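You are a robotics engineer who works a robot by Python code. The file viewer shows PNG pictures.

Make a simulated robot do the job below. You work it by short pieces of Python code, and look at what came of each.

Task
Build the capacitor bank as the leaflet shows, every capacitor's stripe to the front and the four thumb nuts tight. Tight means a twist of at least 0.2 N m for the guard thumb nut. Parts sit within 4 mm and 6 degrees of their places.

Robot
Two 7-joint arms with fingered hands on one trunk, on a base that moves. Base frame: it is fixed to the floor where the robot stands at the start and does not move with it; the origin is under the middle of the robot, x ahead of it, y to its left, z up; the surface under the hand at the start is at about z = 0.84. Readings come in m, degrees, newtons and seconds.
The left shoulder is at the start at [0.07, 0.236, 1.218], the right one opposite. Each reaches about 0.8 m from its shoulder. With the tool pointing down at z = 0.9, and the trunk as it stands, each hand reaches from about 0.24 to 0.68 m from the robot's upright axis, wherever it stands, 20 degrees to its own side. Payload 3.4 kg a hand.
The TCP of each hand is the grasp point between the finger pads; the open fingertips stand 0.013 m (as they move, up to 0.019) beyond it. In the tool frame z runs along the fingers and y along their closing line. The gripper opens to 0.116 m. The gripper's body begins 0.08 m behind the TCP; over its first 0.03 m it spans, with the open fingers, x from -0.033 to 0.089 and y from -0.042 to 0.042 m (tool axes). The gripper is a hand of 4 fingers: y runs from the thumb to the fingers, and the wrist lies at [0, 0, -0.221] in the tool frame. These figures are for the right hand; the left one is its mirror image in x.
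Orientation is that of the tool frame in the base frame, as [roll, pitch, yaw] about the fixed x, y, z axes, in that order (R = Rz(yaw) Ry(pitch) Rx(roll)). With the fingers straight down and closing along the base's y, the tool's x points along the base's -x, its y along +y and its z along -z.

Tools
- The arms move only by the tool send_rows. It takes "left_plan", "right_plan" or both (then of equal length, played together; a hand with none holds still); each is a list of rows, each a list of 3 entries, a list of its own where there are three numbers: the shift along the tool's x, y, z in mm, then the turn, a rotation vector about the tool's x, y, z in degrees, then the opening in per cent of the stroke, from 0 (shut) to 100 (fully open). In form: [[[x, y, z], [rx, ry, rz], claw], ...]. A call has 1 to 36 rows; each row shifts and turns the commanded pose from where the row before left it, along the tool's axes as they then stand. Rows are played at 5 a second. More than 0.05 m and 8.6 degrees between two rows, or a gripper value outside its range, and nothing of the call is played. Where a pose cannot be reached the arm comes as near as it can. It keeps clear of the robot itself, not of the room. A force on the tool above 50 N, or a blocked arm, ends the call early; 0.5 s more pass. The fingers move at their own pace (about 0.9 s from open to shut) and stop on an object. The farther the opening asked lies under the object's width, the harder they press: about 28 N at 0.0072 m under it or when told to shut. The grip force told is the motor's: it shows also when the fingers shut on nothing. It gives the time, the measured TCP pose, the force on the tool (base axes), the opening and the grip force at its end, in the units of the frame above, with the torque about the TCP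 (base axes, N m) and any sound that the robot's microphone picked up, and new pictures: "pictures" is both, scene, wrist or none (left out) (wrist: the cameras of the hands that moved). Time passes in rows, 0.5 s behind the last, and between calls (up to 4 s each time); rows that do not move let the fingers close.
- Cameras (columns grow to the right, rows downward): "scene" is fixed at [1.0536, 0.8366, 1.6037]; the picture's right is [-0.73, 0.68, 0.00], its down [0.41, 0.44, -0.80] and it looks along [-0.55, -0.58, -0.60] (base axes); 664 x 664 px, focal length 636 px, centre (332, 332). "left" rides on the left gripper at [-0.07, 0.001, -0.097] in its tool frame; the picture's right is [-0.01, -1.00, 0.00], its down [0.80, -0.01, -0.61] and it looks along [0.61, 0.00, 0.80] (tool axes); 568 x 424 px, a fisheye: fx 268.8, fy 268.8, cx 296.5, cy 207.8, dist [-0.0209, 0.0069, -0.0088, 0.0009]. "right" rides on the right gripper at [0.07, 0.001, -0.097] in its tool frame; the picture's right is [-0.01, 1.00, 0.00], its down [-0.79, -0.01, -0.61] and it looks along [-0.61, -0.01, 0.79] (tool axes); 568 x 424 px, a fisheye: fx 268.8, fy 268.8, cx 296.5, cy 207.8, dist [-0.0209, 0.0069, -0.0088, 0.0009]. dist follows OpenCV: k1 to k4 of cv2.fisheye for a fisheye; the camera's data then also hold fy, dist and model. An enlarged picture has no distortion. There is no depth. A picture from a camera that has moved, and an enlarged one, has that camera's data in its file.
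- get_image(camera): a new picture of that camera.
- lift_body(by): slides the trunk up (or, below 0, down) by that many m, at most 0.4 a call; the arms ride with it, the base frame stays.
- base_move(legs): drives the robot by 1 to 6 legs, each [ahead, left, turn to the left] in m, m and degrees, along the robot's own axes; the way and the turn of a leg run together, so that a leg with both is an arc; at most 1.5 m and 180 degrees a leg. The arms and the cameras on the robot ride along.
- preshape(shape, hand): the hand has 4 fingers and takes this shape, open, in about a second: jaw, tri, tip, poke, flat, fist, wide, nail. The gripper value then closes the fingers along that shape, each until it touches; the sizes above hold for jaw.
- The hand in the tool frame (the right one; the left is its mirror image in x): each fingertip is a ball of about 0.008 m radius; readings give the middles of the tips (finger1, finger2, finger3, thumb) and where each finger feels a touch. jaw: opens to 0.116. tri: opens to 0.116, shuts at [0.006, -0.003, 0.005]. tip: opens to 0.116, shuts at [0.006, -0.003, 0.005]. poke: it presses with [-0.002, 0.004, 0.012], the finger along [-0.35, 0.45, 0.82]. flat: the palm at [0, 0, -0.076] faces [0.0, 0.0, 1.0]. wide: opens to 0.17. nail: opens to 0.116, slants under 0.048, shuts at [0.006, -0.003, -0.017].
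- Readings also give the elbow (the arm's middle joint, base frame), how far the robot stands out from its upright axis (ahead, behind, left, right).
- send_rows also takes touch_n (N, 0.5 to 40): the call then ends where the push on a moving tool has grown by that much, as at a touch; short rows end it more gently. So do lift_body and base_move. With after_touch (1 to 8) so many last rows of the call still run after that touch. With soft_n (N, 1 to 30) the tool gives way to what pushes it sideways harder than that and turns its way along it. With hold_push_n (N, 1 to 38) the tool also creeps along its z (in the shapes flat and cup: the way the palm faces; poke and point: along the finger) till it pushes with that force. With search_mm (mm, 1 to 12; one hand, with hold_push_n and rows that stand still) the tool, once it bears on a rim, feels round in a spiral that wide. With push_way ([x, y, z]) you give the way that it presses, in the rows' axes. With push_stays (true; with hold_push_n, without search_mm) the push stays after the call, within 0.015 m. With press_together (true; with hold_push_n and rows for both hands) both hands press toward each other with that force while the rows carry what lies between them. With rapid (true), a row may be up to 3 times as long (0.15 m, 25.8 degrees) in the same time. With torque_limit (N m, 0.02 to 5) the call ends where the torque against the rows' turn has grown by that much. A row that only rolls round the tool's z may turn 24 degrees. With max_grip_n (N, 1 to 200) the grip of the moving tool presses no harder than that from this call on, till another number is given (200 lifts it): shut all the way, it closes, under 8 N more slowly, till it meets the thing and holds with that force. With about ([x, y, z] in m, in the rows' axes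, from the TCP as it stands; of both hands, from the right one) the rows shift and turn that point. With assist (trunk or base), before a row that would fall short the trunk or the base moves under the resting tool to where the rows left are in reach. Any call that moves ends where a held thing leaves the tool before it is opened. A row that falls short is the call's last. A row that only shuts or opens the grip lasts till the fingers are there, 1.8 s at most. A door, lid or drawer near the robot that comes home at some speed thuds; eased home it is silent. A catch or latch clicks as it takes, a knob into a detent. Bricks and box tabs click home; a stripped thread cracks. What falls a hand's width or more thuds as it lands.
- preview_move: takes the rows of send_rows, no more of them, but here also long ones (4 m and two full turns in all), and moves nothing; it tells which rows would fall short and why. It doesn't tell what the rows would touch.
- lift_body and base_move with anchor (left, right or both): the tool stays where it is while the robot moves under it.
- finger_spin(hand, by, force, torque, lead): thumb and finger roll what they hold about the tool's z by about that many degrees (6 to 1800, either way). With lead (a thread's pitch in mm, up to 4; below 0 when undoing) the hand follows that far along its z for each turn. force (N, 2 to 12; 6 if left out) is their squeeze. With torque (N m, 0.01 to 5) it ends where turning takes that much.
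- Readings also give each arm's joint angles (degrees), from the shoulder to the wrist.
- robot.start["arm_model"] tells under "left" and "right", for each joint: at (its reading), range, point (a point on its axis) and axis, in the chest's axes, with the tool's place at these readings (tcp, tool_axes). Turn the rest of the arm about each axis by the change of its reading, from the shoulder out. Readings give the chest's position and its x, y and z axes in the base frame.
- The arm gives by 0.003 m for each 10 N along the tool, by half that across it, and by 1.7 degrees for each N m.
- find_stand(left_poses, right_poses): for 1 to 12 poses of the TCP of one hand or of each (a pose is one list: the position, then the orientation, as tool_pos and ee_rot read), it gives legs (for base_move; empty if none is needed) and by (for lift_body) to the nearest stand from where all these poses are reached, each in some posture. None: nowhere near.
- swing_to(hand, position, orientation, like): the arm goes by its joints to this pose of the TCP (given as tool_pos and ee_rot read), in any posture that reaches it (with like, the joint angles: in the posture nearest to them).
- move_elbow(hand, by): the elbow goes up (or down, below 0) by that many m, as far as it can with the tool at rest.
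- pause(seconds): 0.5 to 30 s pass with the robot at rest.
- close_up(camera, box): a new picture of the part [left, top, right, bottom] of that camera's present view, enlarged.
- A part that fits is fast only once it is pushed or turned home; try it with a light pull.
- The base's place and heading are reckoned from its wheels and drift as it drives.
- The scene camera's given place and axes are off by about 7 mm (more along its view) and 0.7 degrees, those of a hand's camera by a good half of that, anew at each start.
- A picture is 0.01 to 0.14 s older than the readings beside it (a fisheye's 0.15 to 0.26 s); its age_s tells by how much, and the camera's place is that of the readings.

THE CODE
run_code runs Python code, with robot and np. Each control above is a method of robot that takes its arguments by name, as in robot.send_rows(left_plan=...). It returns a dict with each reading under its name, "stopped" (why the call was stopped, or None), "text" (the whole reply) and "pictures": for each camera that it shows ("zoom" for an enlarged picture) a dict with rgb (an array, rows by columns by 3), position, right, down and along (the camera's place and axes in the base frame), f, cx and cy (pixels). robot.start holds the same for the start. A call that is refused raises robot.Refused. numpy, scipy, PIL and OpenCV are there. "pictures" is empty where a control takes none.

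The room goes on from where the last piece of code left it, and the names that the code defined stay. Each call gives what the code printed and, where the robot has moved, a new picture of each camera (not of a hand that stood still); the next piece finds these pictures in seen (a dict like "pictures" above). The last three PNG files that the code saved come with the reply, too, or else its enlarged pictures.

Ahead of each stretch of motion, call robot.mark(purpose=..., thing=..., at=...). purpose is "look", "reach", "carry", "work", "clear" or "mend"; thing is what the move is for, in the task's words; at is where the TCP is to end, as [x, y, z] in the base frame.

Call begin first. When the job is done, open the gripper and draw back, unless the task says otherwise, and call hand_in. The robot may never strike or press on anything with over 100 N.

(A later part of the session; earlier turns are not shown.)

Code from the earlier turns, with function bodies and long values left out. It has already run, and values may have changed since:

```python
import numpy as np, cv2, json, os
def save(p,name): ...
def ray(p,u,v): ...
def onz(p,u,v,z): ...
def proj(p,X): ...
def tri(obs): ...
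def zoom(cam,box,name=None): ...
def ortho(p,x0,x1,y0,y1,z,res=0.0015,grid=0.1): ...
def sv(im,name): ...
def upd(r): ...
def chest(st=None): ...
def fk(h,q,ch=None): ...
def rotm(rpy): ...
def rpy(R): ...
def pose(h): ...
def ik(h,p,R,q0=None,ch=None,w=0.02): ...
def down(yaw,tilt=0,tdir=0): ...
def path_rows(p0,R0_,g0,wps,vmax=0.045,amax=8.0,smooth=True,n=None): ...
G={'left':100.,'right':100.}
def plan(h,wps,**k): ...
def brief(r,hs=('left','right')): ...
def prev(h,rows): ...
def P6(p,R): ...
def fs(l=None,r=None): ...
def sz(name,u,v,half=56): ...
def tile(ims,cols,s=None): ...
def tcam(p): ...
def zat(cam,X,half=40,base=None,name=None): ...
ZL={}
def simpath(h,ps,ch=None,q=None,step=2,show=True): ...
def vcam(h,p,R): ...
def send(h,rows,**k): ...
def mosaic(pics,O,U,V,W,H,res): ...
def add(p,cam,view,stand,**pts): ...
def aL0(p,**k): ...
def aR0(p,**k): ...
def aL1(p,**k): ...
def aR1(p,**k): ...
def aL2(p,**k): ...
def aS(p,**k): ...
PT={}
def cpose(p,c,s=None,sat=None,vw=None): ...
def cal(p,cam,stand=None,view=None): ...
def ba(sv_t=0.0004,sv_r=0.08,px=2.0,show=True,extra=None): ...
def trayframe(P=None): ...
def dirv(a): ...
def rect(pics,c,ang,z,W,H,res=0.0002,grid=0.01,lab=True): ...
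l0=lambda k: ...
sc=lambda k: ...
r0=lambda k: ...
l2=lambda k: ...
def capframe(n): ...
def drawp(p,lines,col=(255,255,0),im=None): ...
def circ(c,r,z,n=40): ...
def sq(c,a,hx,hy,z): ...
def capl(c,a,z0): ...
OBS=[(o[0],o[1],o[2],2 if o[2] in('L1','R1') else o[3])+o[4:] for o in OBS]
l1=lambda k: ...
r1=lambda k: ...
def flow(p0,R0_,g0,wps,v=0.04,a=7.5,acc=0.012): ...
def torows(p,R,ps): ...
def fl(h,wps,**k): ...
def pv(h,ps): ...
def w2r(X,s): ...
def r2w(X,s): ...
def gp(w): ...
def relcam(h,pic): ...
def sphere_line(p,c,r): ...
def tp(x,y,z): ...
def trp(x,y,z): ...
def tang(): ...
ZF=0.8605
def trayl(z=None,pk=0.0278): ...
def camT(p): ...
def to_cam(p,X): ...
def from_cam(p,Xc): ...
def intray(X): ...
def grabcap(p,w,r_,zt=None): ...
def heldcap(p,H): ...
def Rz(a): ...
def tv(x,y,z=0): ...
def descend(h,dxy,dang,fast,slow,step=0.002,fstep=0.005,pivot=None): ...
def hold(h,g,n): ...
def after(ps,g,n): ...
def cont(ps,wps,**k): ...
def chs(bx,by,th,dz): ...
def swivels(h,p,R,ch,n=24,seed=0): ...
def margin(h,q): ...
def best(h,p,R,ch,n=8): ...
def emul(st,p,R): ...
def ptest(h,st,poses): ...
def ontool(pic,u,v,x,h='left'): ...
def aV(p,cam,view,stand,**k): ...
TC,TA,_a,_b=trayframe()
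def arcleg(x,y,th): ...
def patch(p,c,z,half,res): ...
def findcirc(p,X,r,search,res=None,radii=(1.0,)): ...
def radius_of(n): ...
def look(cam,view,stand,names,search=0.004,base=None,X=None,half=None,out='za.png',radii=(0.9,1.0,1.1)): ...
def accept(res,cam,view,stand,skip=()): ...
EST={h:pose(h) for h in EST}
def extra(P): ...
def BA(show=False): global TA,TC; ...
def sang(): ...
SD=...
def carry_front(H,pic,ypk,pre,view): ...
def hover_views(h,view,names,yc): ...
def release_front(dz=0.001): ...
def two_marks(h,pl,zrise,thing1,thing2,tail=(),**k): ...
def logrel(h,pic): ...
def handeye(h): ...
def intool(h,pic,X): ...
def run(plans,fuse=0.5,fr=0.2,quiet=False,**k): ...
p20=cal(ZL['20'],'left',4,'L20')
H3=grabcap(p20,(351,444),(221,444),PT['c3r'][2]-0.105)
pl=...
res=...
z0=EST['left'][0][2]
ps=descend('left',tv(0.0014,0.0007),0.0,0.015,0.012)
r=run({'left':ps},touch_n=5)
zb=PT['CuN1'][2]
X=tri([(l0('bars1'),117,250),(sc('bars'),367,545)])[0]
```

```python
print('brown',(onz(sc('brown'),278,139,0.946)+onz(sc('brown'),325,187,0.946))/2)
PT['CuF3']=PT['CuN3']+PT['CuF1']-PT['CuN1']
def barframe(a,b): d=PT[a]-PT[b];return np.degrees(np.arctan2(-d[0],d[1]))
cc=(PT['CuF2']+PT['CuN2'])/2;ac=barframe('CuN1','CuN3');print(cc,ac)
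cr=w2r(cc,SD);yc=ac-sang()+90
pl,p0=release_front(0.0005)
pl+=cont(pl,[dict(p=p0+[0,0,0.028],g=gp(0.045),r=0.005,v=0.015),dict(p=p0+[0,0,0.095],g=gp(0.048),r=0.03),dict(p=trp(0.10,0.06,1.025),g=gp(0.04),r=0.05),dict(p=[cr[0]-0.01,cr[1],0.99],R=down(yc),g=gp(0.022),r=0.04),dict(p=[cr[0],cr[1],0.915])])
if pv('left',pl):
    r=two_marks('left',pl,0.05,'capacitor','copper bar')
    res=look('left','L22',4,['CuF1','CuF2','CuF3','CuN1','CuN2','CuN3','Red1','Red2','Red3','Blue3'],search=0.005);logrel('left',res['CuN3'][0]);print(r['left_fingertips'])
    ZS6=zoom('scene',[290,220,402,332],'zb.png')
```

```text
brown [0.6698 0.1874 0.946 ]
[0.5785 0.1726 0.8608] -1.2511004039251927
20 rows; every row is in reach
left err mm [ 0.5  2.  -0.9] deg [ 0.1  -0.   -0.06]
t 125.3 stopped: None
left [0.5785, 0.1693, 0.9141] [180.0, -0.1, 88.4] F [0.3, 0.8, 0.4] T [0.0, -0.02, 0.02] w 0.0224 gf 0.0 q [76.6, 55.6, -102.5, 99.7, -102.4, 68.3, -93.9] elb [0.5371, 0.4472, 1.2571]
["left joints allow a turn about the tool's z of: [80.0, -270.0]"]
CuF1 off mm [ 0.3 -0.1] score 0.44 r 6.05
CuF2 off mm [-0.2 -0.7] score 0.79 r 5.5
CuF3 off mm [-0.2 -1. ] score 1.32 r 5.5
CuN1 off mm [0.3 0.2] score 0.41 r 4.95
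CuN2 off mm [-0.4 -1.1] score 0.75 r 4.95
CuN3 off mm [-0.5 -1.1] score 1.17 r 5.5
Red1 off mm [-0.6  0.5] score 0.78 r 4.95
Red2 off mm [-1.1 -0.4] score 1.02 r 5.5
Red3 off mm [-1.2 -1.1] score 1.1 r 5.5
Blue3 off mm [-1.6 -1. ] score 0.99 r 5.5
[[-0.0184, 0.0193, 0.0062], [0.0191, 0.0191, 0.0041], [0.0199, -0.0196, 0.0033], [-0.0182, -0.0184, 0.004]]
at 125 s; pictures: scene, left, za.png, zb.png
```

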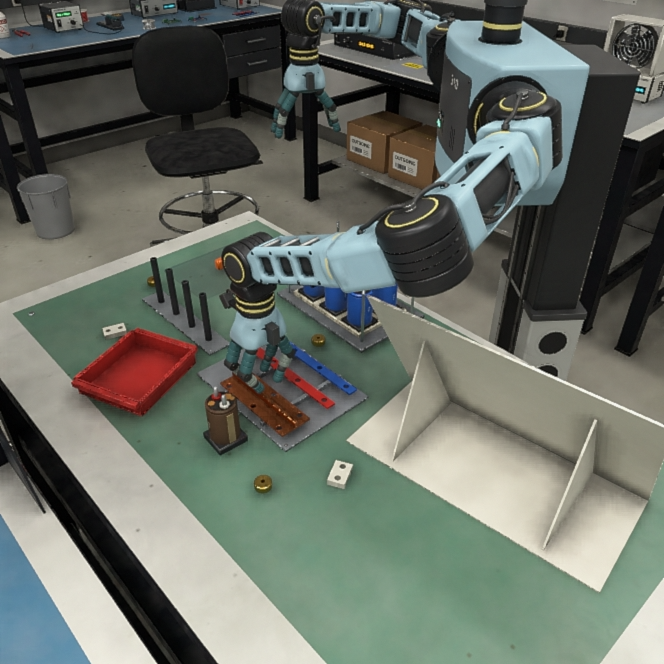

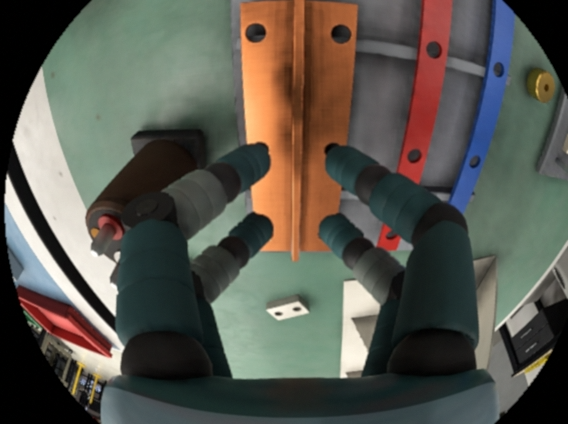

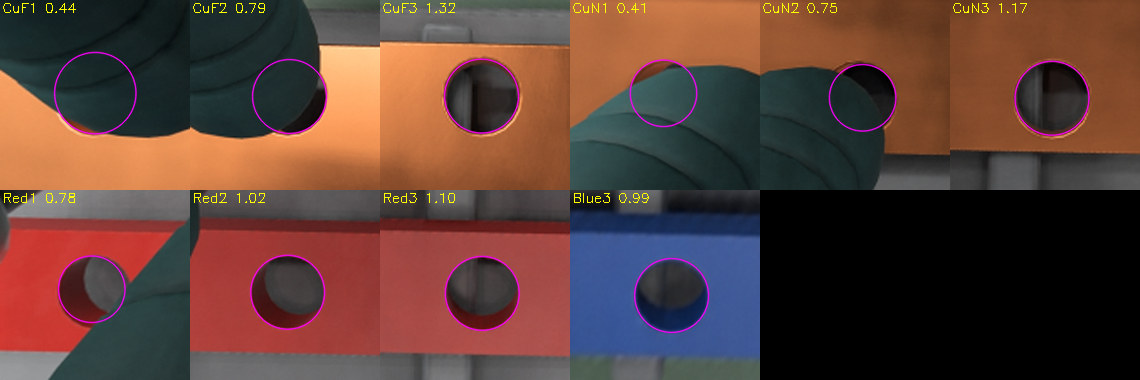

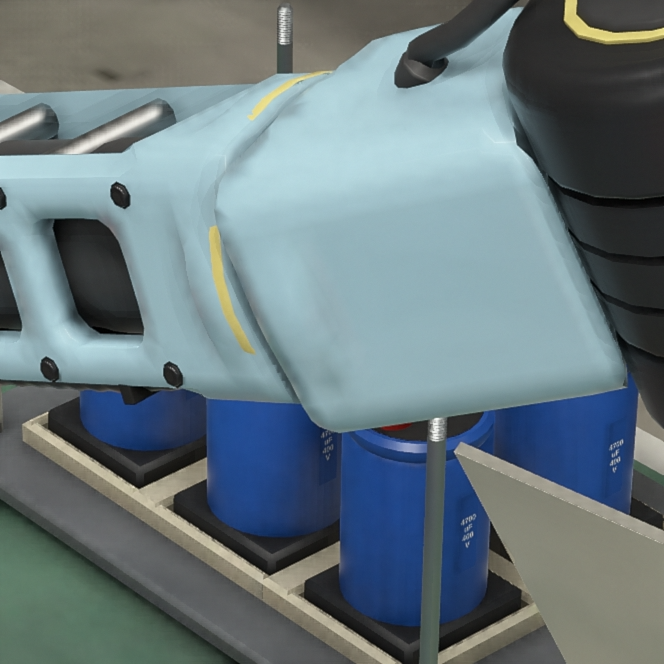

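```python
accept({k:res[k] for k in('CuF3','CuN3','Red2','Red3','Blue3')},'left','L22',4)
zA=zoom('left',[70,160,200,290],'za.png');zB=zoom('scene',[190,320,302,432],'zb.png')
```

```text
at 125 s; pictures: za.png, zb.png
```

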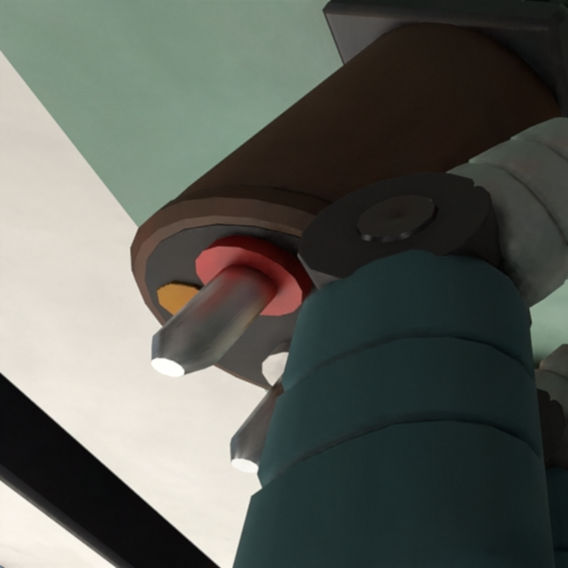

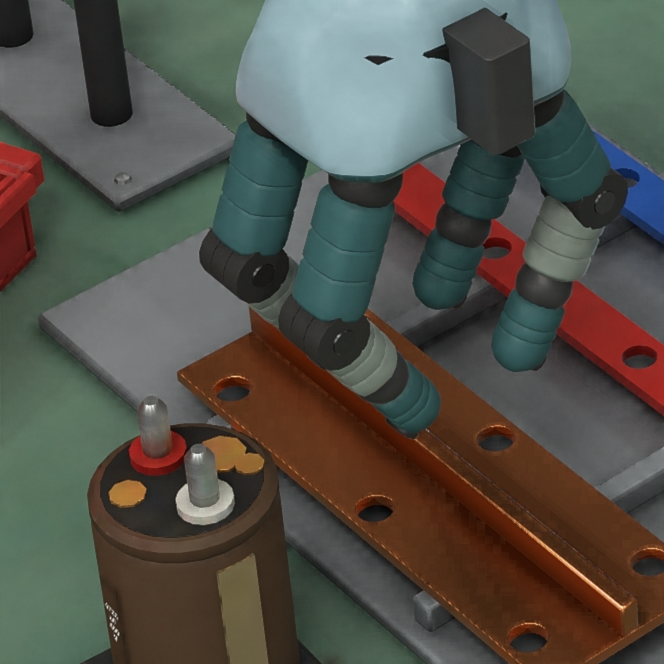

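```python
add(zA,'left','L22',4,bwr=(168,366),bww=(244,465));aS(zB,bwr=(153,402),bww=(200,449));BA()
pc=cal(zA,'left',4,'L22');bc=(PT['bwr']+PT['bww'])/2;print(bc,'in tool',intool('left',pc,bc))
t,A_=handeye('left')
def ontool2(h,pic,u,v,axis,val):
    t,A_=handeye(h);o,A=camT(pic);d=A_@np.linalg.solve(A,ray(pic,u,v)[1]);return t+d*(val-t[axis])/d[axis]
print('knuckle axle',ontool2('left',zA,396,218,0,-0.0305),'knuckle rim',ontool2('left',zA,298,252,0,-0.029))
cc=(PT['CuF2']+PT['CuN2'])/2;d=intool('left',pc,cc);e=intool('left',pc,PT['CuN1'])-intool('left',pc,PT['CuN3']);print('rib centre in tool',d,np.degrees(np.arctan2(e[1],e[0])))
```

```text
[0.6702 0.1871 0.9459] in tool [ 0.0158  0.0908 -0.0315]
knuckle axle [-0.0305  0.0412 -0.0415] knuckle rim [-0.029   0.0492 -0.0449]
rib centre in tool [-0.0012 -0.0008  0.0532] -0.13652045674449312
at 125 s; pictures: none, as the robot has not moved
```

```python
p,R=EST['left'];dxy=R@np.array([d[0],d[1],0]);dxy[2]=0;z0=p[2];G['left']=gp(0.018)
ps=descend('left',dxy,0.1,0.035,0.008,step=0.001,fstep=0.009)
r=run({'left':ps},touch_n=2);print('went down',z0-r['left_tool_pos'][2],r['left_fingertips'])
zoom('left',[216,110,376,270],'za.png');zoom('scene',[210,345,290,425],'zb.png')
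```

```text
left err mm [-0.3 -0.5  0. ] deg [ 0.08 -0.   -0.15]
t 128.8 stopped: stopped in row 12 (left hand): the force on the tool changed by as much as was asked; the commanded pose now lies on the row's line, as far along as the tool got
left [0.5771, 0.1666, 0.8731] [180.0, -0.1, 88.4] F [-0.1, 1.2, 2.5] T [-0.03, 0.02, 0.0] w 0.0186 gf 0.0 q [72.2, 52.2, -103.6, 94.5, -104.6, 63.7, -94.2] elb [0.5351, 0.4351, 1.2384]
['left_touch: [-, -, [0.0174, -0.0179, 0.014], [-0.0231, -0.0191, 0.0141]]', "left joints allow a turn about the tool's z of: [80.0, -270.0]"]
went down 0.04144999999999999 [[-0.0189, 0.0161, 0.0034], [0.0187, 0.0162, 0.0044], [0.0184, -0.0169, 0.0041], [-0.0174, -0.0168, 0.0038]]
at 129 s; pictures: scene, left, za.png, zb.png
```

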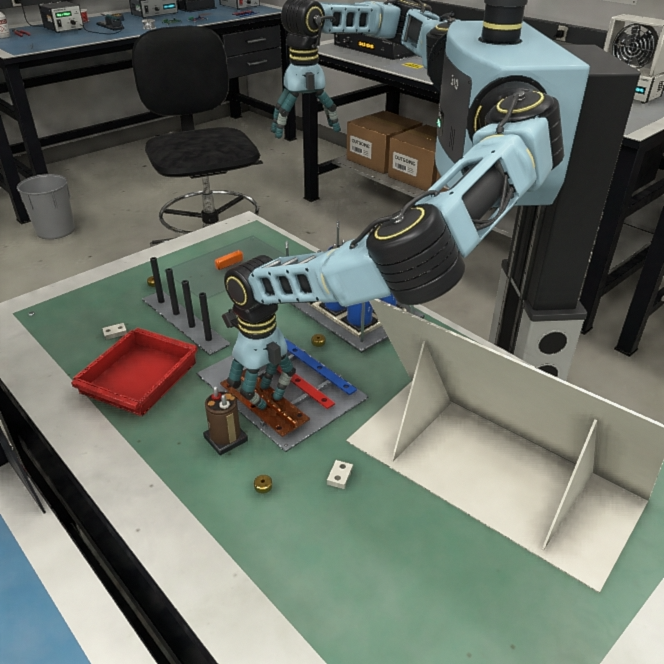

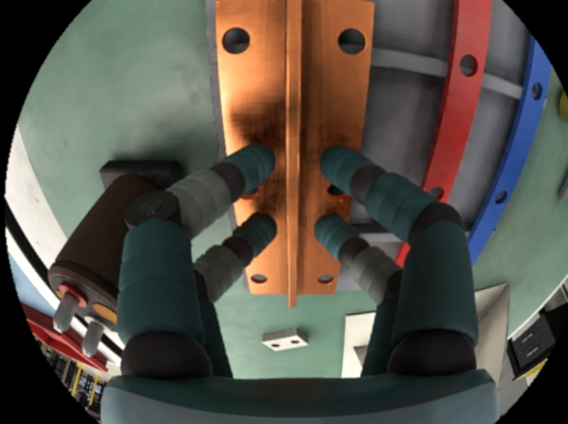

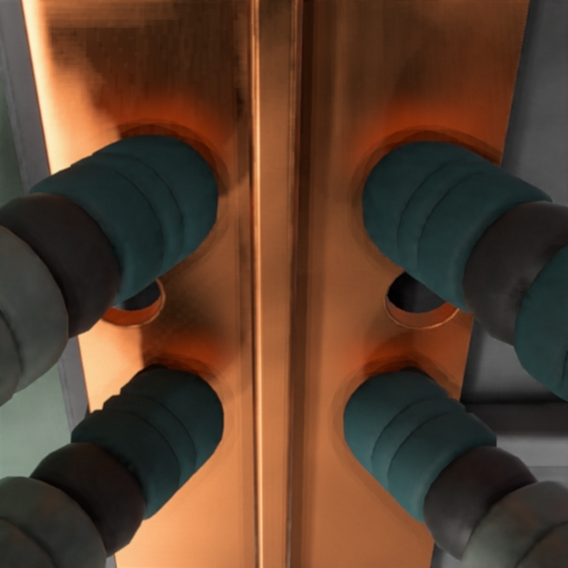

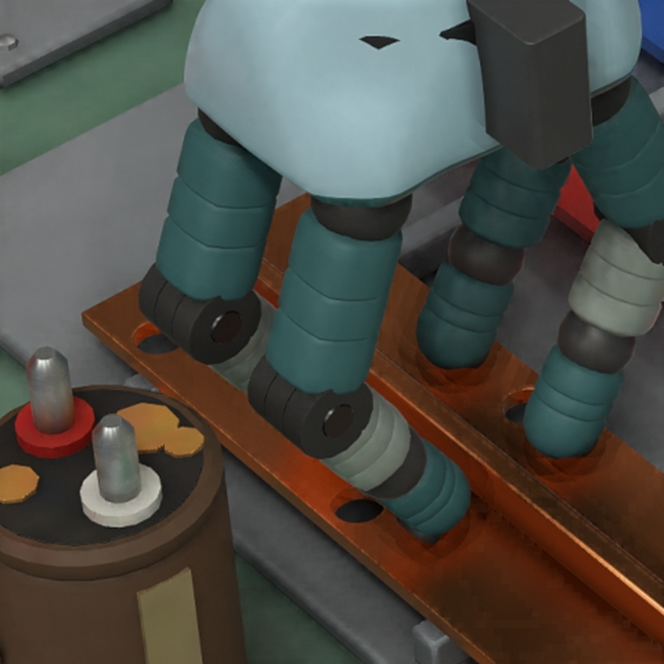

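```python
p,R=EST['left'];p1=p+R@np.array([0,0.0012,-0.0007])
ps=[(p1,R,gp(0.018)),(p1,R,0),(p1,R,0),(p1,R,0)]
r=run({'left':ps},max_grip_n=20);print(r['left_fingertips'])
zoom('left',[216,110,376,270],'zb.png')
resH=look('left','L23',4,['CuF1','CuF3','CuN1','CuN3','Red3','Red2','Blue3','Blue2'],search=0.004);logrel('left',resH['CuN3'][0])
```

```text
left err mm [-0.2 -0.5 -0.1] deg [ 0.06 -0.   -0.12]
t 130.3 stopped: None
left [0.5783, 0.1663, 0.8737] [180.0, -0.1, 88.4] F [-0.3, -0.9, -0.3] T [0.03, 0.01, 0.02] w 0.0035 gf 20.5 q [72.2, 52.1, -103.6, 94.3, -104.5, 63.7, -94.4] elb [0.5351, 0.4357, 1.2402]
['left_mean force: [0.24, -0.25, 0.28]', 'left_touch: [[-0.0189, 0.0031, 0.0046], [0.0186, 0.0033, 0.004], [0.0191, -0.0033, 0.0039], [-0.0194, -0.0035, 0.0047]]', 'right_mean force: [0.14, -0.07, -0.05]', "left joints allow a turn about the tool's z of: [80.0, -270.0]"]
[[-0.0187, 0.0075, 0.0032], [0.0193, 0.0076, 0.0046], [0.0188, -0.0081, 0.0031], [-0.0192, -0.0075, 0.0037]]
CuF1 off mm [ 1.3 -1.3] score 1.13 r 5.5
CuF3 off mm [ 1.5 -0.3] score 1.5 r 5.5
CuN1 off mm [ 1.8 -1.6] score 0.94 r 5.5
CuN3 off mm [ 1.8 -0.3] score 1.17 r 5.5
Red3 off mm [ 2.  -0.3] score 1.03 r 5.5
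Red2 off mm [ 1.9 -0.8] score 0.82 r 4.95
Blue3 off mm [ 2.3 -0.2] score 0.93 r 4.95
Blue2 off mm [ 2.5 -0.8] score 0.89 r 5.5
at 130 s; pictures: scene, left, zb.png, za.png
```

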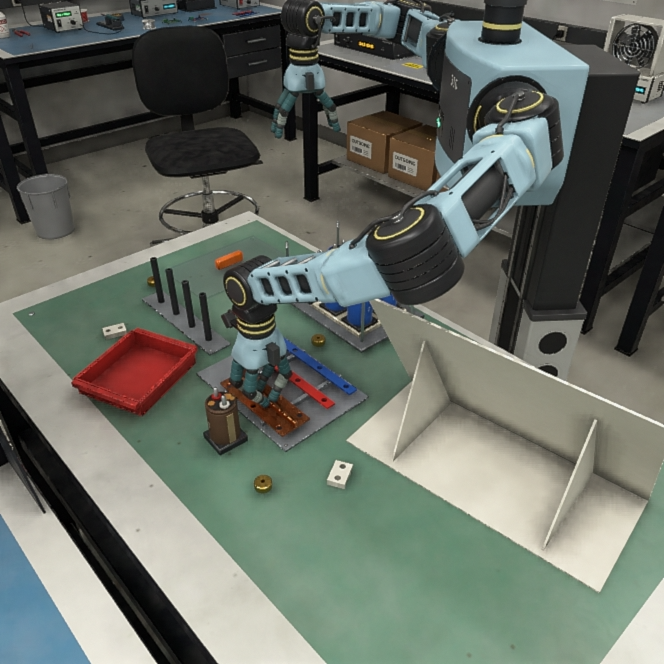

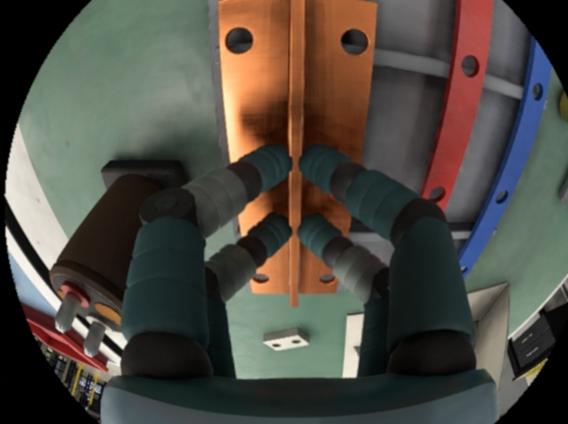

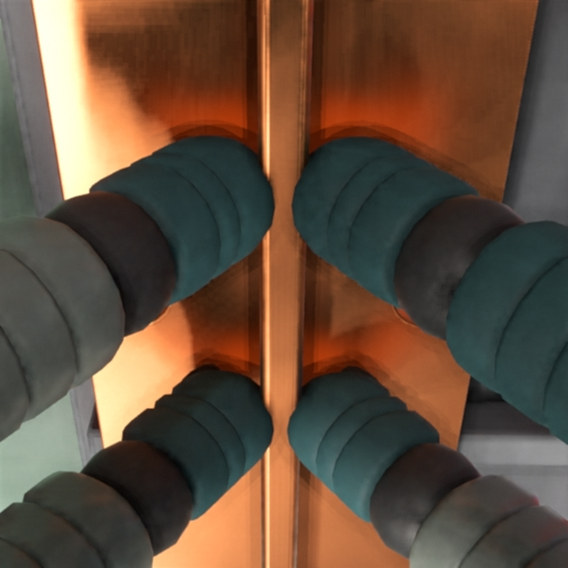

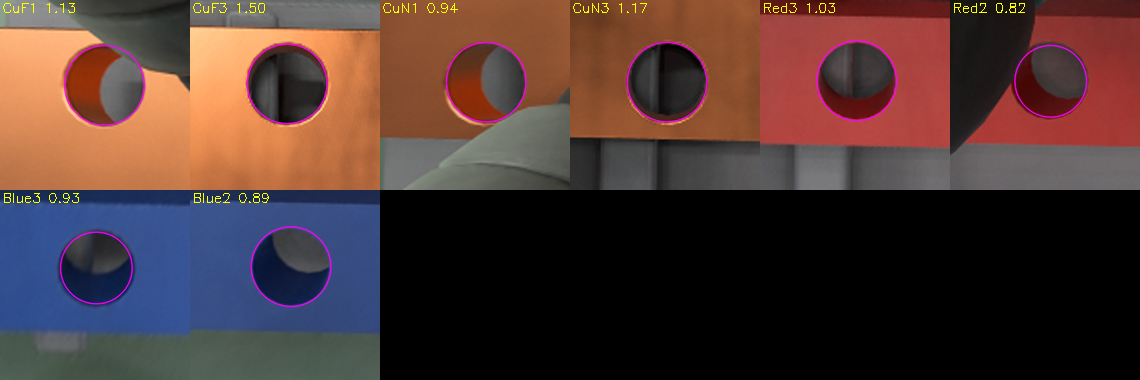

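```python
accept(resH,'left','L23',4,skip=('CuF1','CuN1'));BA()
pc=cal(resH['CuN3'][0],'left',4,'L23')
CUN=['CuF1','CuF2','CuF3','CuN1','CuN2','CuN3'];HC=to_cam(pc,np.array([PT[n] for n in CUN]))
t,A_=handeye('left');HT=HC@A_.T+t;print(HT.round(4))
def fit2d(P,Q):
    "planar turn and shift taking P to Q"
    a,b=P[:,:2]-P[:,:2].mean(0),Q[:,:2]-Q[:,:2].mean(0);ang=np.degrees(np.arctan2((a[:,0]*b[:,1]-a[:,1]*b[:,0]).sum(),(a*b).sum()));return ang,(Q.mean(0)-P.mean(0))
def place_pose(h,HT,Qw,ztop):
    "tool pose (robot frame, upright) that puts tool points HT over world points Qw, their top at ztop"
    Q=np.array([w2r(q,SD) for q in Qw]);P=HT@down(0).T;ang,_=fit2d(P,Q);R=down(ang);c=(HT@R.T).mean(0);p=Q.mean(0)-c;p[2]=ztop-c[2];return p,R
PT['FLr']=tp(-0.022,0.07,PT['BMr'][2]);PT['FLw']=tp(-0.046,0.07,PT['BMr'][2])
TERM=['BLw','BMw','BRw','FLr','FMr','FRr'];ZTIP=PT['BMr'][2]
ph,Rh=place_pose('left',HT,[PT[n] for n in TERM],ZTIP+0.016);print(ph,rpy(Rh))
p0=EST['left'][0]
pl=fl('left',[dict(p=p0+[0,0,0.02],r=0.005,v=0.015),dict(p=p0+[-0.01,0,0.10],r=0.04),dict(p=trp(0.16,0.005,1.02),R=Rh,r=0.04),dict(p=[ph[0],ph[1],1.015],r=0.02),dict(p=ph,v=0.015)],v=0.035,acc=0.009)
if pv('left',pl):
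    robot.mark(purpose='carry',thing='copper bar',at=[float(ph[0]),float(ph[1]),0.958])
    r=run({'left':pl})
    res=look('left','L24',4,['BRr','BRw','FRr','FRw','PBR','PFR','PFL','PBL','BLr','FLw','FMw','BMr'],search=0.004);logrel('left',res['BRr'][0])
    Z24=zoom('left',[196,0,396,130],'zb.png')
```

```text
[[ 0.0713  0.0218  0.0136]
 [ 0.0015  0.022   0.0135]
 [-0.0685  0.0222  0.0133]
 [ 0.0713 -0.0222  0.0135]
 [ 0.0013 -0.0219  0.0134]
 [-0.0686 -0.0217  0.0133]]
[0.2535 0.0505 0.9875] [-180.        0.       86.7214]
17 rows; every row is in reach
left err mm [ 0.3 -0.6  0.2] deg [ 0.09 -0.11  0.28]
t 134.8 stopped: None
left [0.2538, 0.0499, 0.9877] [179.9, -0.1, 87.0] F [-0.7, -0.2, -4.9] T [-0.01, 0.03, 0.02] w 0.0031 gf 19.9 q [79.9, 10.2, -99.3, 115.2, -103.9, 84.5, -36.3] elb [0.4874, 0.2399, 1.2461]
['left_touch: [[-0.0189, 0.0034, 0.0037], [0.0187, 0.0032, 0.004], [0.0194, -0.0035, 0.0033], [-0.0185, -0.0033, 0.0041]]', "left joints allow a turn about the tool's z of: [130.0, -220.0]"]
BRr off mm [-0.7  0.9] score 1.48 r 2.0
BRw off mm [-0.6  0.9] score 1.24 r 2.0
FRr off mm [-0.5  0.9] score 0.81 r 2.0
FRw off mm [-0.4  1. ] score 1.32 r 2.0
PBR out of view
PFR out of view
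PFL off mm [-3.8 -0.5] score 0.12 r 1.8
PBL off mm [-0.7 -2.9] score 0.2 r 2.2
BLr off mm [-3.   0.2] score 0.21 r 2.0
FLw off mm [-3.2 -0. ] score 0.19 r 1.8
FMw off mm [-1.3 -3.7] score 0.28 r 2.2
BMr off mm [-1.8 -3.6] score 0.29 r 2.0
at 135 s; pictures: scene, left, za.png, zb.png
```

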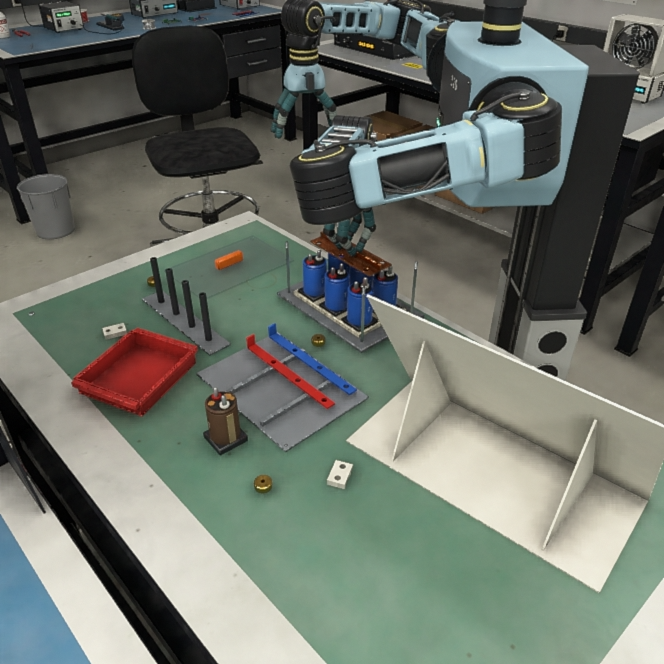

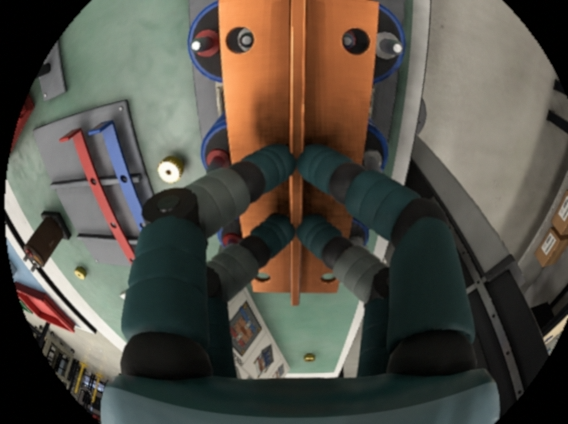

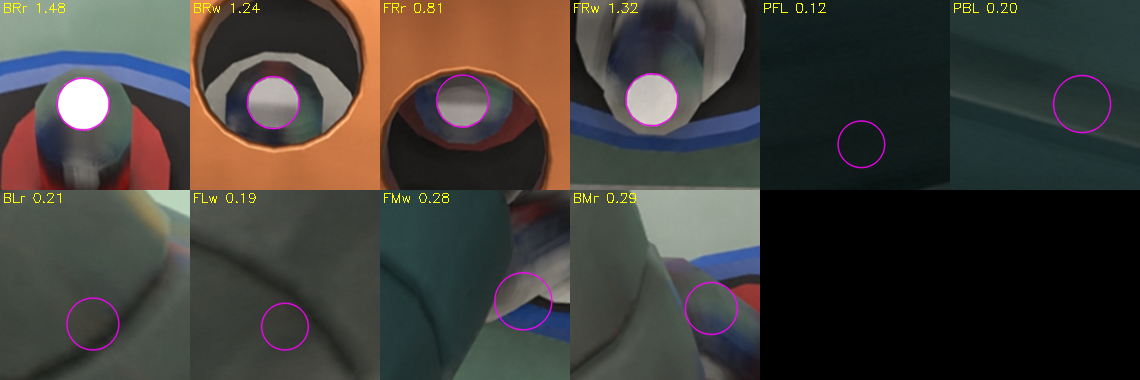

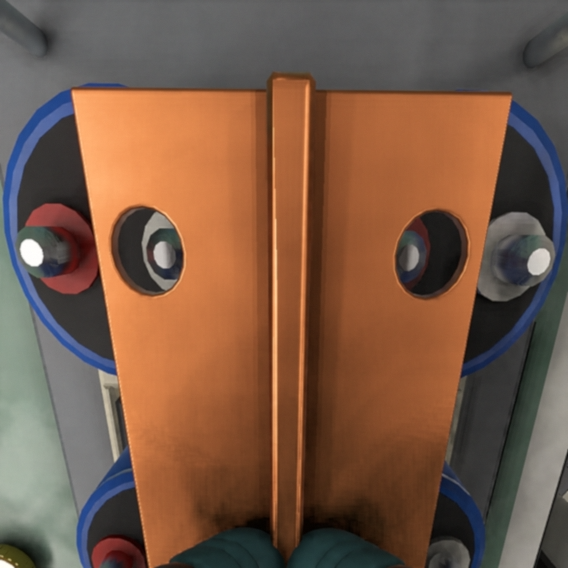

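```python
def retire(names):
    "parts that moved: keep their old sightings under another name"
    global OBS
    OBS=[o[:4]+((o[4]+'_0') if o[4] in names else o[4],)+o[5:] for o in OBS]
    for n in names:
        if n in PT: PT[n+'_0']=PT[n].copy()
_extra=extra
def extra(P): return _extra({(k[:-2] if k.endswith('_0') else k):v for k,v in P.items()})
accept({k:res[k] for k in('BRr','BRw','FRr','FRw')},'left','L24',4)
retire(CUN);BA()
pc=cal(res['BRr'][0],'left',4,'L24');W=from_cam(pc,HC)
rh=look('left','L24',4,['CuF3','CuN3','CuF1','CuN1'],search=0.003,X=dict(zip(CUN,W)),radii=(1.0,1.05))
for n,w,t_ in zip(CUN,W,TERM): print(n,(intray(w)*1000).round(1),t_,(intray(PT[t_])*1000).round(1), (intray(rh[n][2])*1000).round(1) if n in rh else '')
zoom('scene',[300,215,412,327],'zb.png');zoom('right',[230,210,350,330],'zc.png');
```

```text
CuF3 off mm [-0.3 -0.2] score 1.19 r 5.5
CuN3 off mm [-0.6 -0.3] score 1.23 r 5.5
CuF1 off mm [-1.1 -1.8] score 0.88 r 5.5
CuN1 off mm [-0.6 -1.3] score 0.82 r 5.5
CuF1 [ 21.5  69.4 975.4] BLw [ 22.4  69.5 958. ] [ 20.5  67.5 975.4]
CuF2 [ 21.7  -0.5 975.4] BMw [ 22.3   0.5 958. ] 
CuF3 [ 21.9 -70.4 975.4] BRw [ 21.9 -69.9 958.1] [ 21.6 -70.7 975.4]
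CuN1 [-22.5  69.4 975.4] FLr [-22.  70. 958.] [-23.   68.  975.4]
CuN2 [-22.3  -0.6 975.4] FMr [-22.3  -0.1 957.9] 
CuN3 [-22.1 -70.5 975.4] FRr [-22.2 -70.2 957.9] [-22.6 -70.9 975.4]
at 135 s; pictures: za.png, zb.png, zc.png
```

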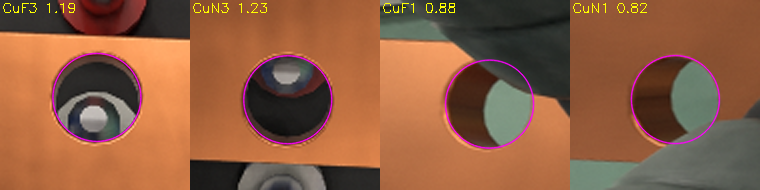

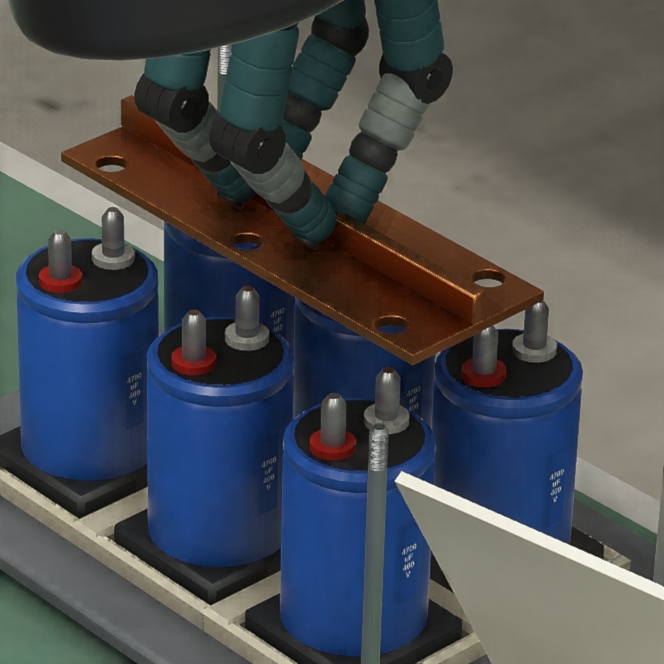

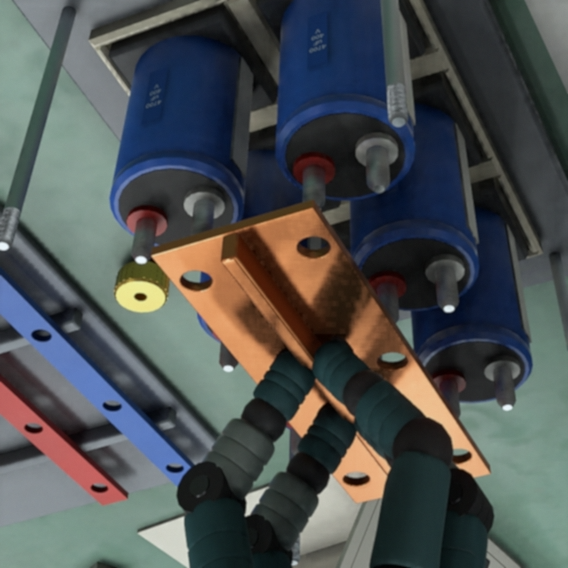

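```python
z0=EST['left'][0][2]
ps=descend('left',tv(0.0007,0.00075),-0.2,0.009,0.0225,step=0.0022)
r=run({'left':ps},touch_n=4.5);print('went down',z0-r['left_tool_pos'][2])
zoom('left',[196,0,396,130],'za.png');zoom('scene',[300,225,412,337],'zb.png');
```

```text
left err mm [-0.5  0.6  2.5] deg [ 0.17 -0.19 -0.18]
t 138.1 stopped: None
left [0.2539, 0.0515, 0.9586] [179.8, -0.2, 86.4] F [-0.6, -0.2, -2.5] T [0.07, -0.07, -0.03] w 0.0031 gf 20.0 q [77.4, 10.0, -102.9, 113.2, -107.5, 81.6, -37.3] elb [0.4861, 0.2426, 1.2345]
['left_touch: [[-0.0196, 0.0034, 0.004], [0.0198, 0.0028, 0.0037], [0.0196, -0.003, 0.0034], [-0.0192, -0.0028, 0.0043]]', "left joints allow a turn about the tool's z of: [130.0, -230.0]"]
went down 0.028986886555085634
at 138 s; pictures: scene, left, za.png, zb.png
```

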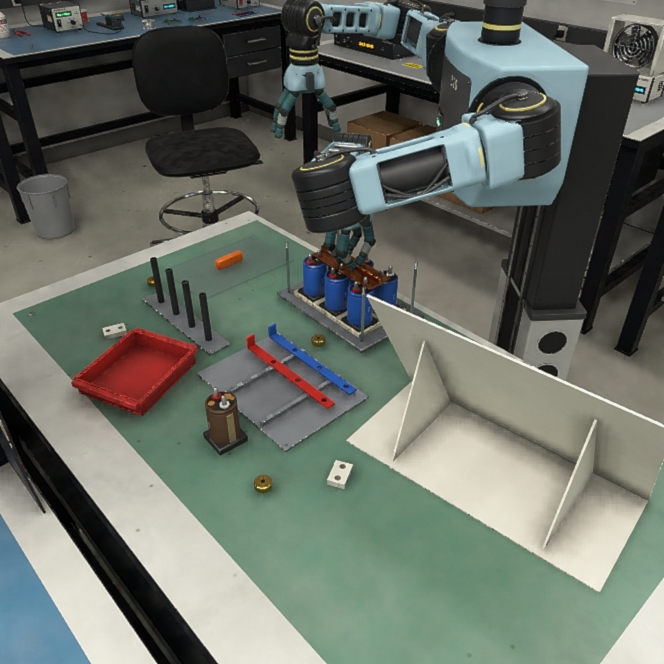

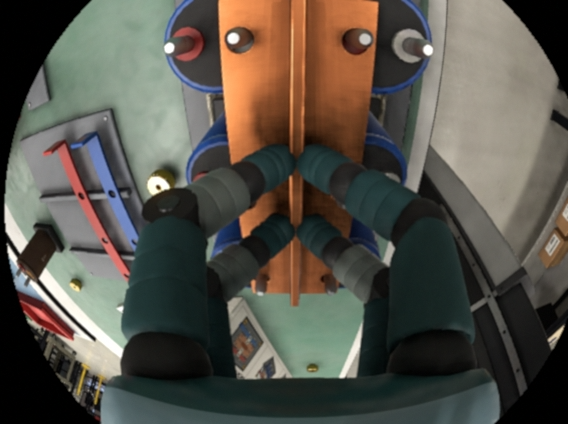

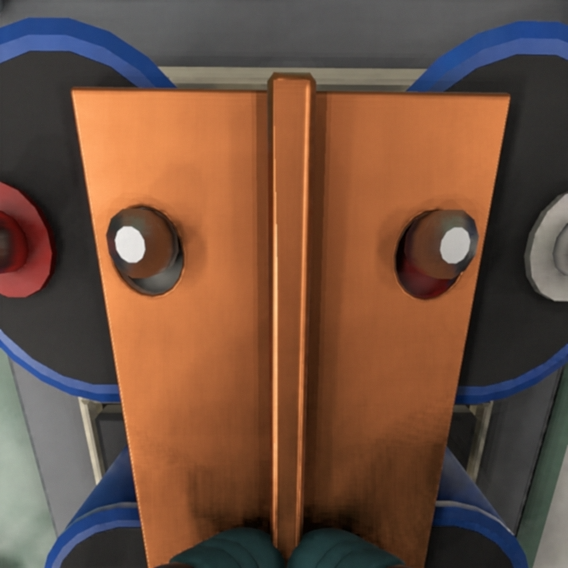

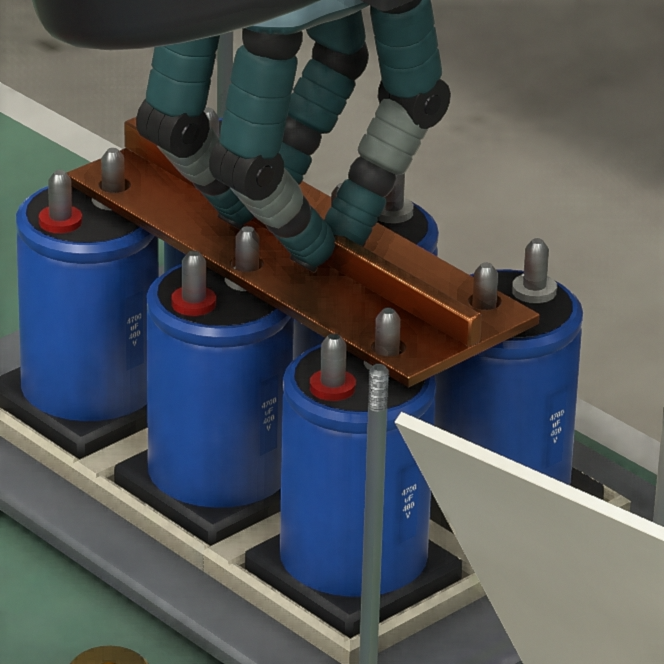

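```python
def bar_hover(col,thing,prev,first):
    cb=PT[col+'2'];ab=barframe(col+'1',col+'3');cr=w2r(cb,SD);yb=ab-sang()+90
    p0=EST['left'][0];pl=first
    pl=pl+cont(pl,[dict(p=p0+[0,0,0.025],r=0.005,v=0.015),dict(p=p0+[0,0,0.06],r=0.025),dict(p=trp(0.13,0.05,1.015),g=gp(0.032),r=0.04),dict(p=[cr[0],cr[1],0.97],R=down(yb),r=0.04),dict(p=[cr[0],cr[1],0.895])])
    if pv('left',pl):
        two_marks('left',pl,0.04,prev,thing)
R=EST['left'][1];p0=EST['left'][0]+tv(0,-0.0005)
bar_hover('Blue','blue bar','copper bar',[(p0,R,gp(0.012)),(p0,R,gp(0.016))])
res=look('left','L25',4,['Blue1','Blue2','Blue3','Red1','Red2','Red3','nutB'],search=0.004);logrel('left',res['Blue3'][0])
ZS7=zoom('scene',[290,225,402,337],'zb.png')
```

```text
15 rows; every row is in reach
left err mm [-0.6 -1.  -1. ] deg [-0.1  -0.1  -0.27]
t 143.7 stopped: None
left [0.4491, 0.1701, 0.894] [179.9, 0.1, 88.2] F [0.5, 0.0, 0.0] T [0.01, -0.02, 0.0] w 0.0331 gf 0.1 q [73.0, 52.9, -107.5, 119.4, -116.0, 68.9, -68.3] elb [0.5356, 0.4376, 1.2346]
["left joints allow a turn about the tool's z of: [110.0, -250.0]"]
Blue1 off mm [0.9 0.2] score 1.04 r 5.5
Blue2 off mm [1.  0.8] score 0.95 r 5.5
Blue3 off mm [1.  1.3] score 1.0 r 5.5
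Red1 off mm [-3.8 -1.5] score 0.26 r 4.95
Red2 off mm [-0.8  1.2] score 0.41 r 4.95
Red3 off mm [0.6 1.4] score 1.26 r 5.5
nutB off mm [1.7 1.2] score 1.28 r 3.3
at 144 s; pictures: scene, left, za.png, zb.png
```

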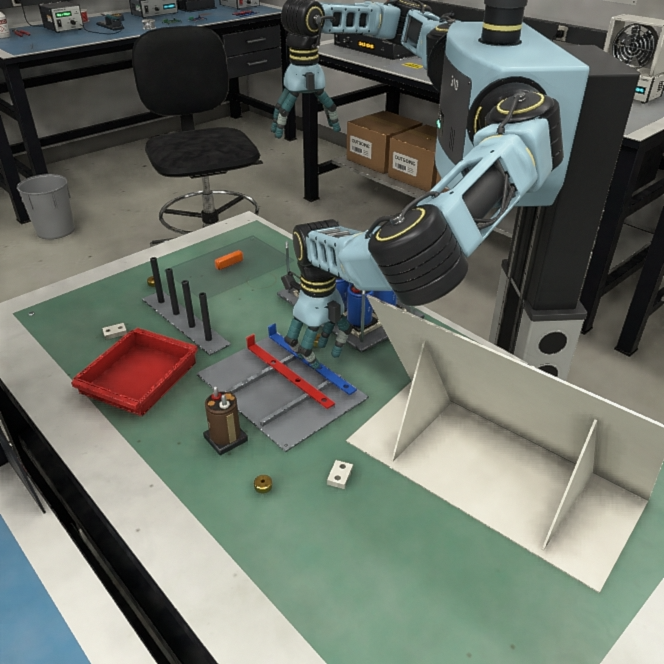

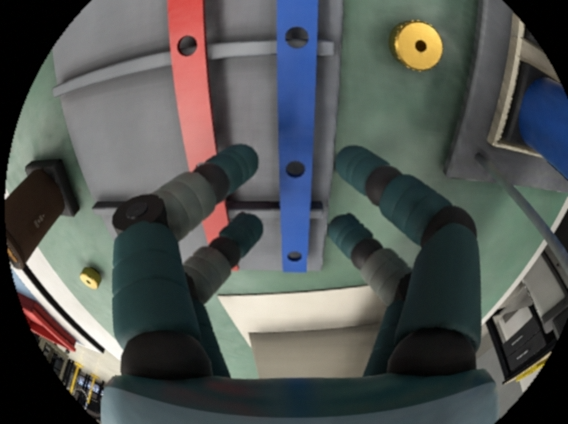

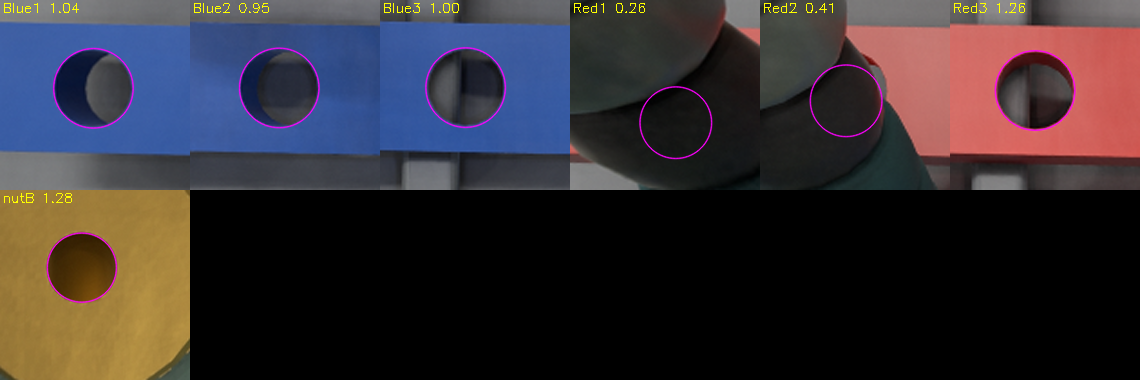

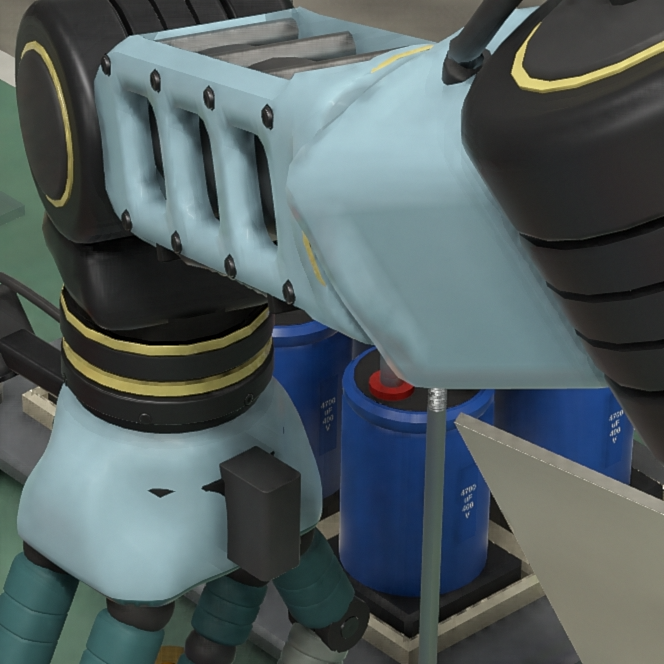

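```python
accept(res,'left','L25',4,skip=('Red1','Red2'));BA()
pc=cal(res['Blue3'][0],'left',4,'L25');d=intool('left',pc,PT['Blue2']);e=intool('left',pc,PT['Blue1'])-intool('left',pc,PT['Blue3']);ab=np.degrees(np.arctan2(e[1],e[0]));print(d,ab)
r=upd(robot.move_elbow(hand='left',by=0.05));brief(r,('left',));print(EST['left'][0])
```

```text
[ 0.0012 -0.0001  0.0341] -0.26986332381291633
t 144.9 stopped: None
left [0.4499, 0.1708, 0.8961] [179.8, 0.2, 88.2] F [0.0, -0.4, 0.3] T [-0.02, 0.02, -0.01] w 0.0331 gf 0.0 q [92.2, 46.2, -129.0, 119.7, -109.7, 57.1, -62.5] elb [0.5424, 0.4036, 1.2897]
[0.4494 0.1706 0.8945]
at 145 s; pictures: scene
```

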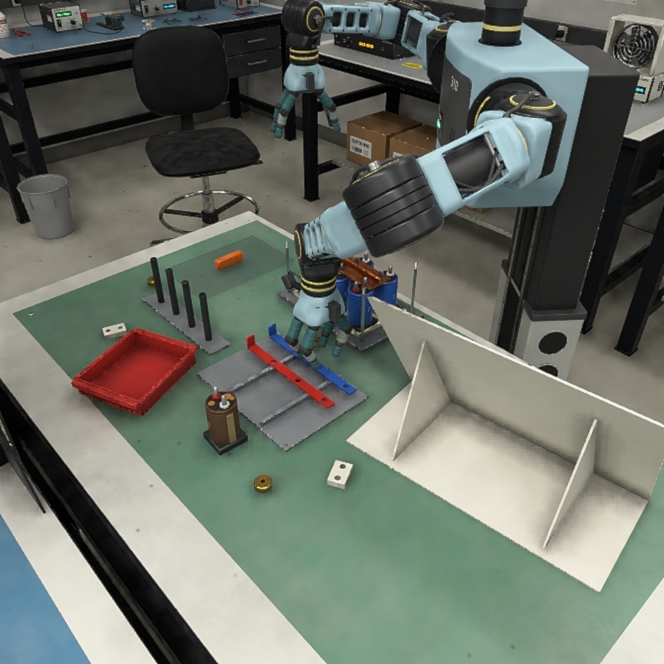

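```python
def grab_bar(col,view,others,view2):
    res=look('left',view,4,[col+'1',col+'2',col+'3']+others,search=0.004);logrel('left',res[col+'3'][0])
    accept(res,'left',view,4,skip=[n for n in res if res[n][3]<0.7]);BA()
    pc=cal(res[col+'3'][0],'left',4,view);d=intool('left',pc,PT[col+'2']);e=intool('left',pc,PT[col+'1'])-intool('left',pc,PT[col+'3']);ab=np.degrees(np.arctan2(e[1],e[0]));print(d,ab)
    p,R=EST['left'];tg=p+R@(d-[0.001,-0.0003,0.003])
    pl=fl('left',[dict(p=tg,R=R@Rz(ab+0.2),g=gp(0.028))],v=0.012)
    r=run({'left':pl+after(pl,gp(0.028),1)+after(pl,gp(0.006),3)},max_grip_n=26);print(r['left_fingertips'])
    res=look('left',view2,4,[col+'1',col+'2',col+'3']+others,search=0.004);logrel('left',res[col+'3'][0])
    zoom('left',[216,110,376,270],'zb.png')
    return res
res=grab_bar('Blue','L26',['Red3','nutB'],'L27')
```

```text
Blue1 off mm [1.4 1.5] score 1.12 r 5.5
Blue2 off mm [1.2 1.1] score 0.98 r 5.5
Blue3 off mm [1.1 0.5] score 1.09 r 5.5
Red3 off mm [1.6 0.4] score 1.36 r 5.5
nutB off mm [0.7 0.6] score 1.24 r 3.3
[0.0019 0.0008 0.0339] -0.2282778367816911
left err mm [-0.7  0.3 -1.6] deg [-0.08 -0.08 -0.24]
t 147.3 stopped: None
left [0.4498, 0.1718, 0.862] [179.9, 0.1, 88.2] F [0.1, 0.1, -0.4] T [0.01, -0.01, 0.0] w 0.018 gf 25.9 q [84.7, 45.3, -126.6, 115.0, -113.9, 56.0, -63.0] elb [0.5434, 0.4022, 1.2657]
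['left_mean force: [-0.07, -0.09, 0.03]', 'left_touch: [[-0.0189, 0.0104, 0.0036], [0.0185, 0.0091, 0.0043], [0.0187, -0.0086, 0.0031], [-0.0189, -0.0082, 0.0031]]', 'right_mean force: [-0.17, -0.08, -0.03]', "left joints allow a turn about the tool's z of: [110.0, -250.0]"]
[[-0.0188, 0.0144, 0.0042], [0.0191, 0.014, 0.0046], [0.019, -0.0134, 0.0032], [-0.019, -0.0134, 0.0032]]
Blue1 off mm [0.6 0.3] score 1.05 r 5.5
Blue2 off mm [0.4 0.1] score 1.06 r 5.5
Blue3 off mm [ 0.3 -0.3] score 1.11 r 5.5
Red3 off mm [ 0.1 -0.3] score 1.34 r 5.5
nutB off mm [-0.4 -0.3] score 1.59 r 3.3
at 147 s; pictures: scene, left, za.png, zb.png
```

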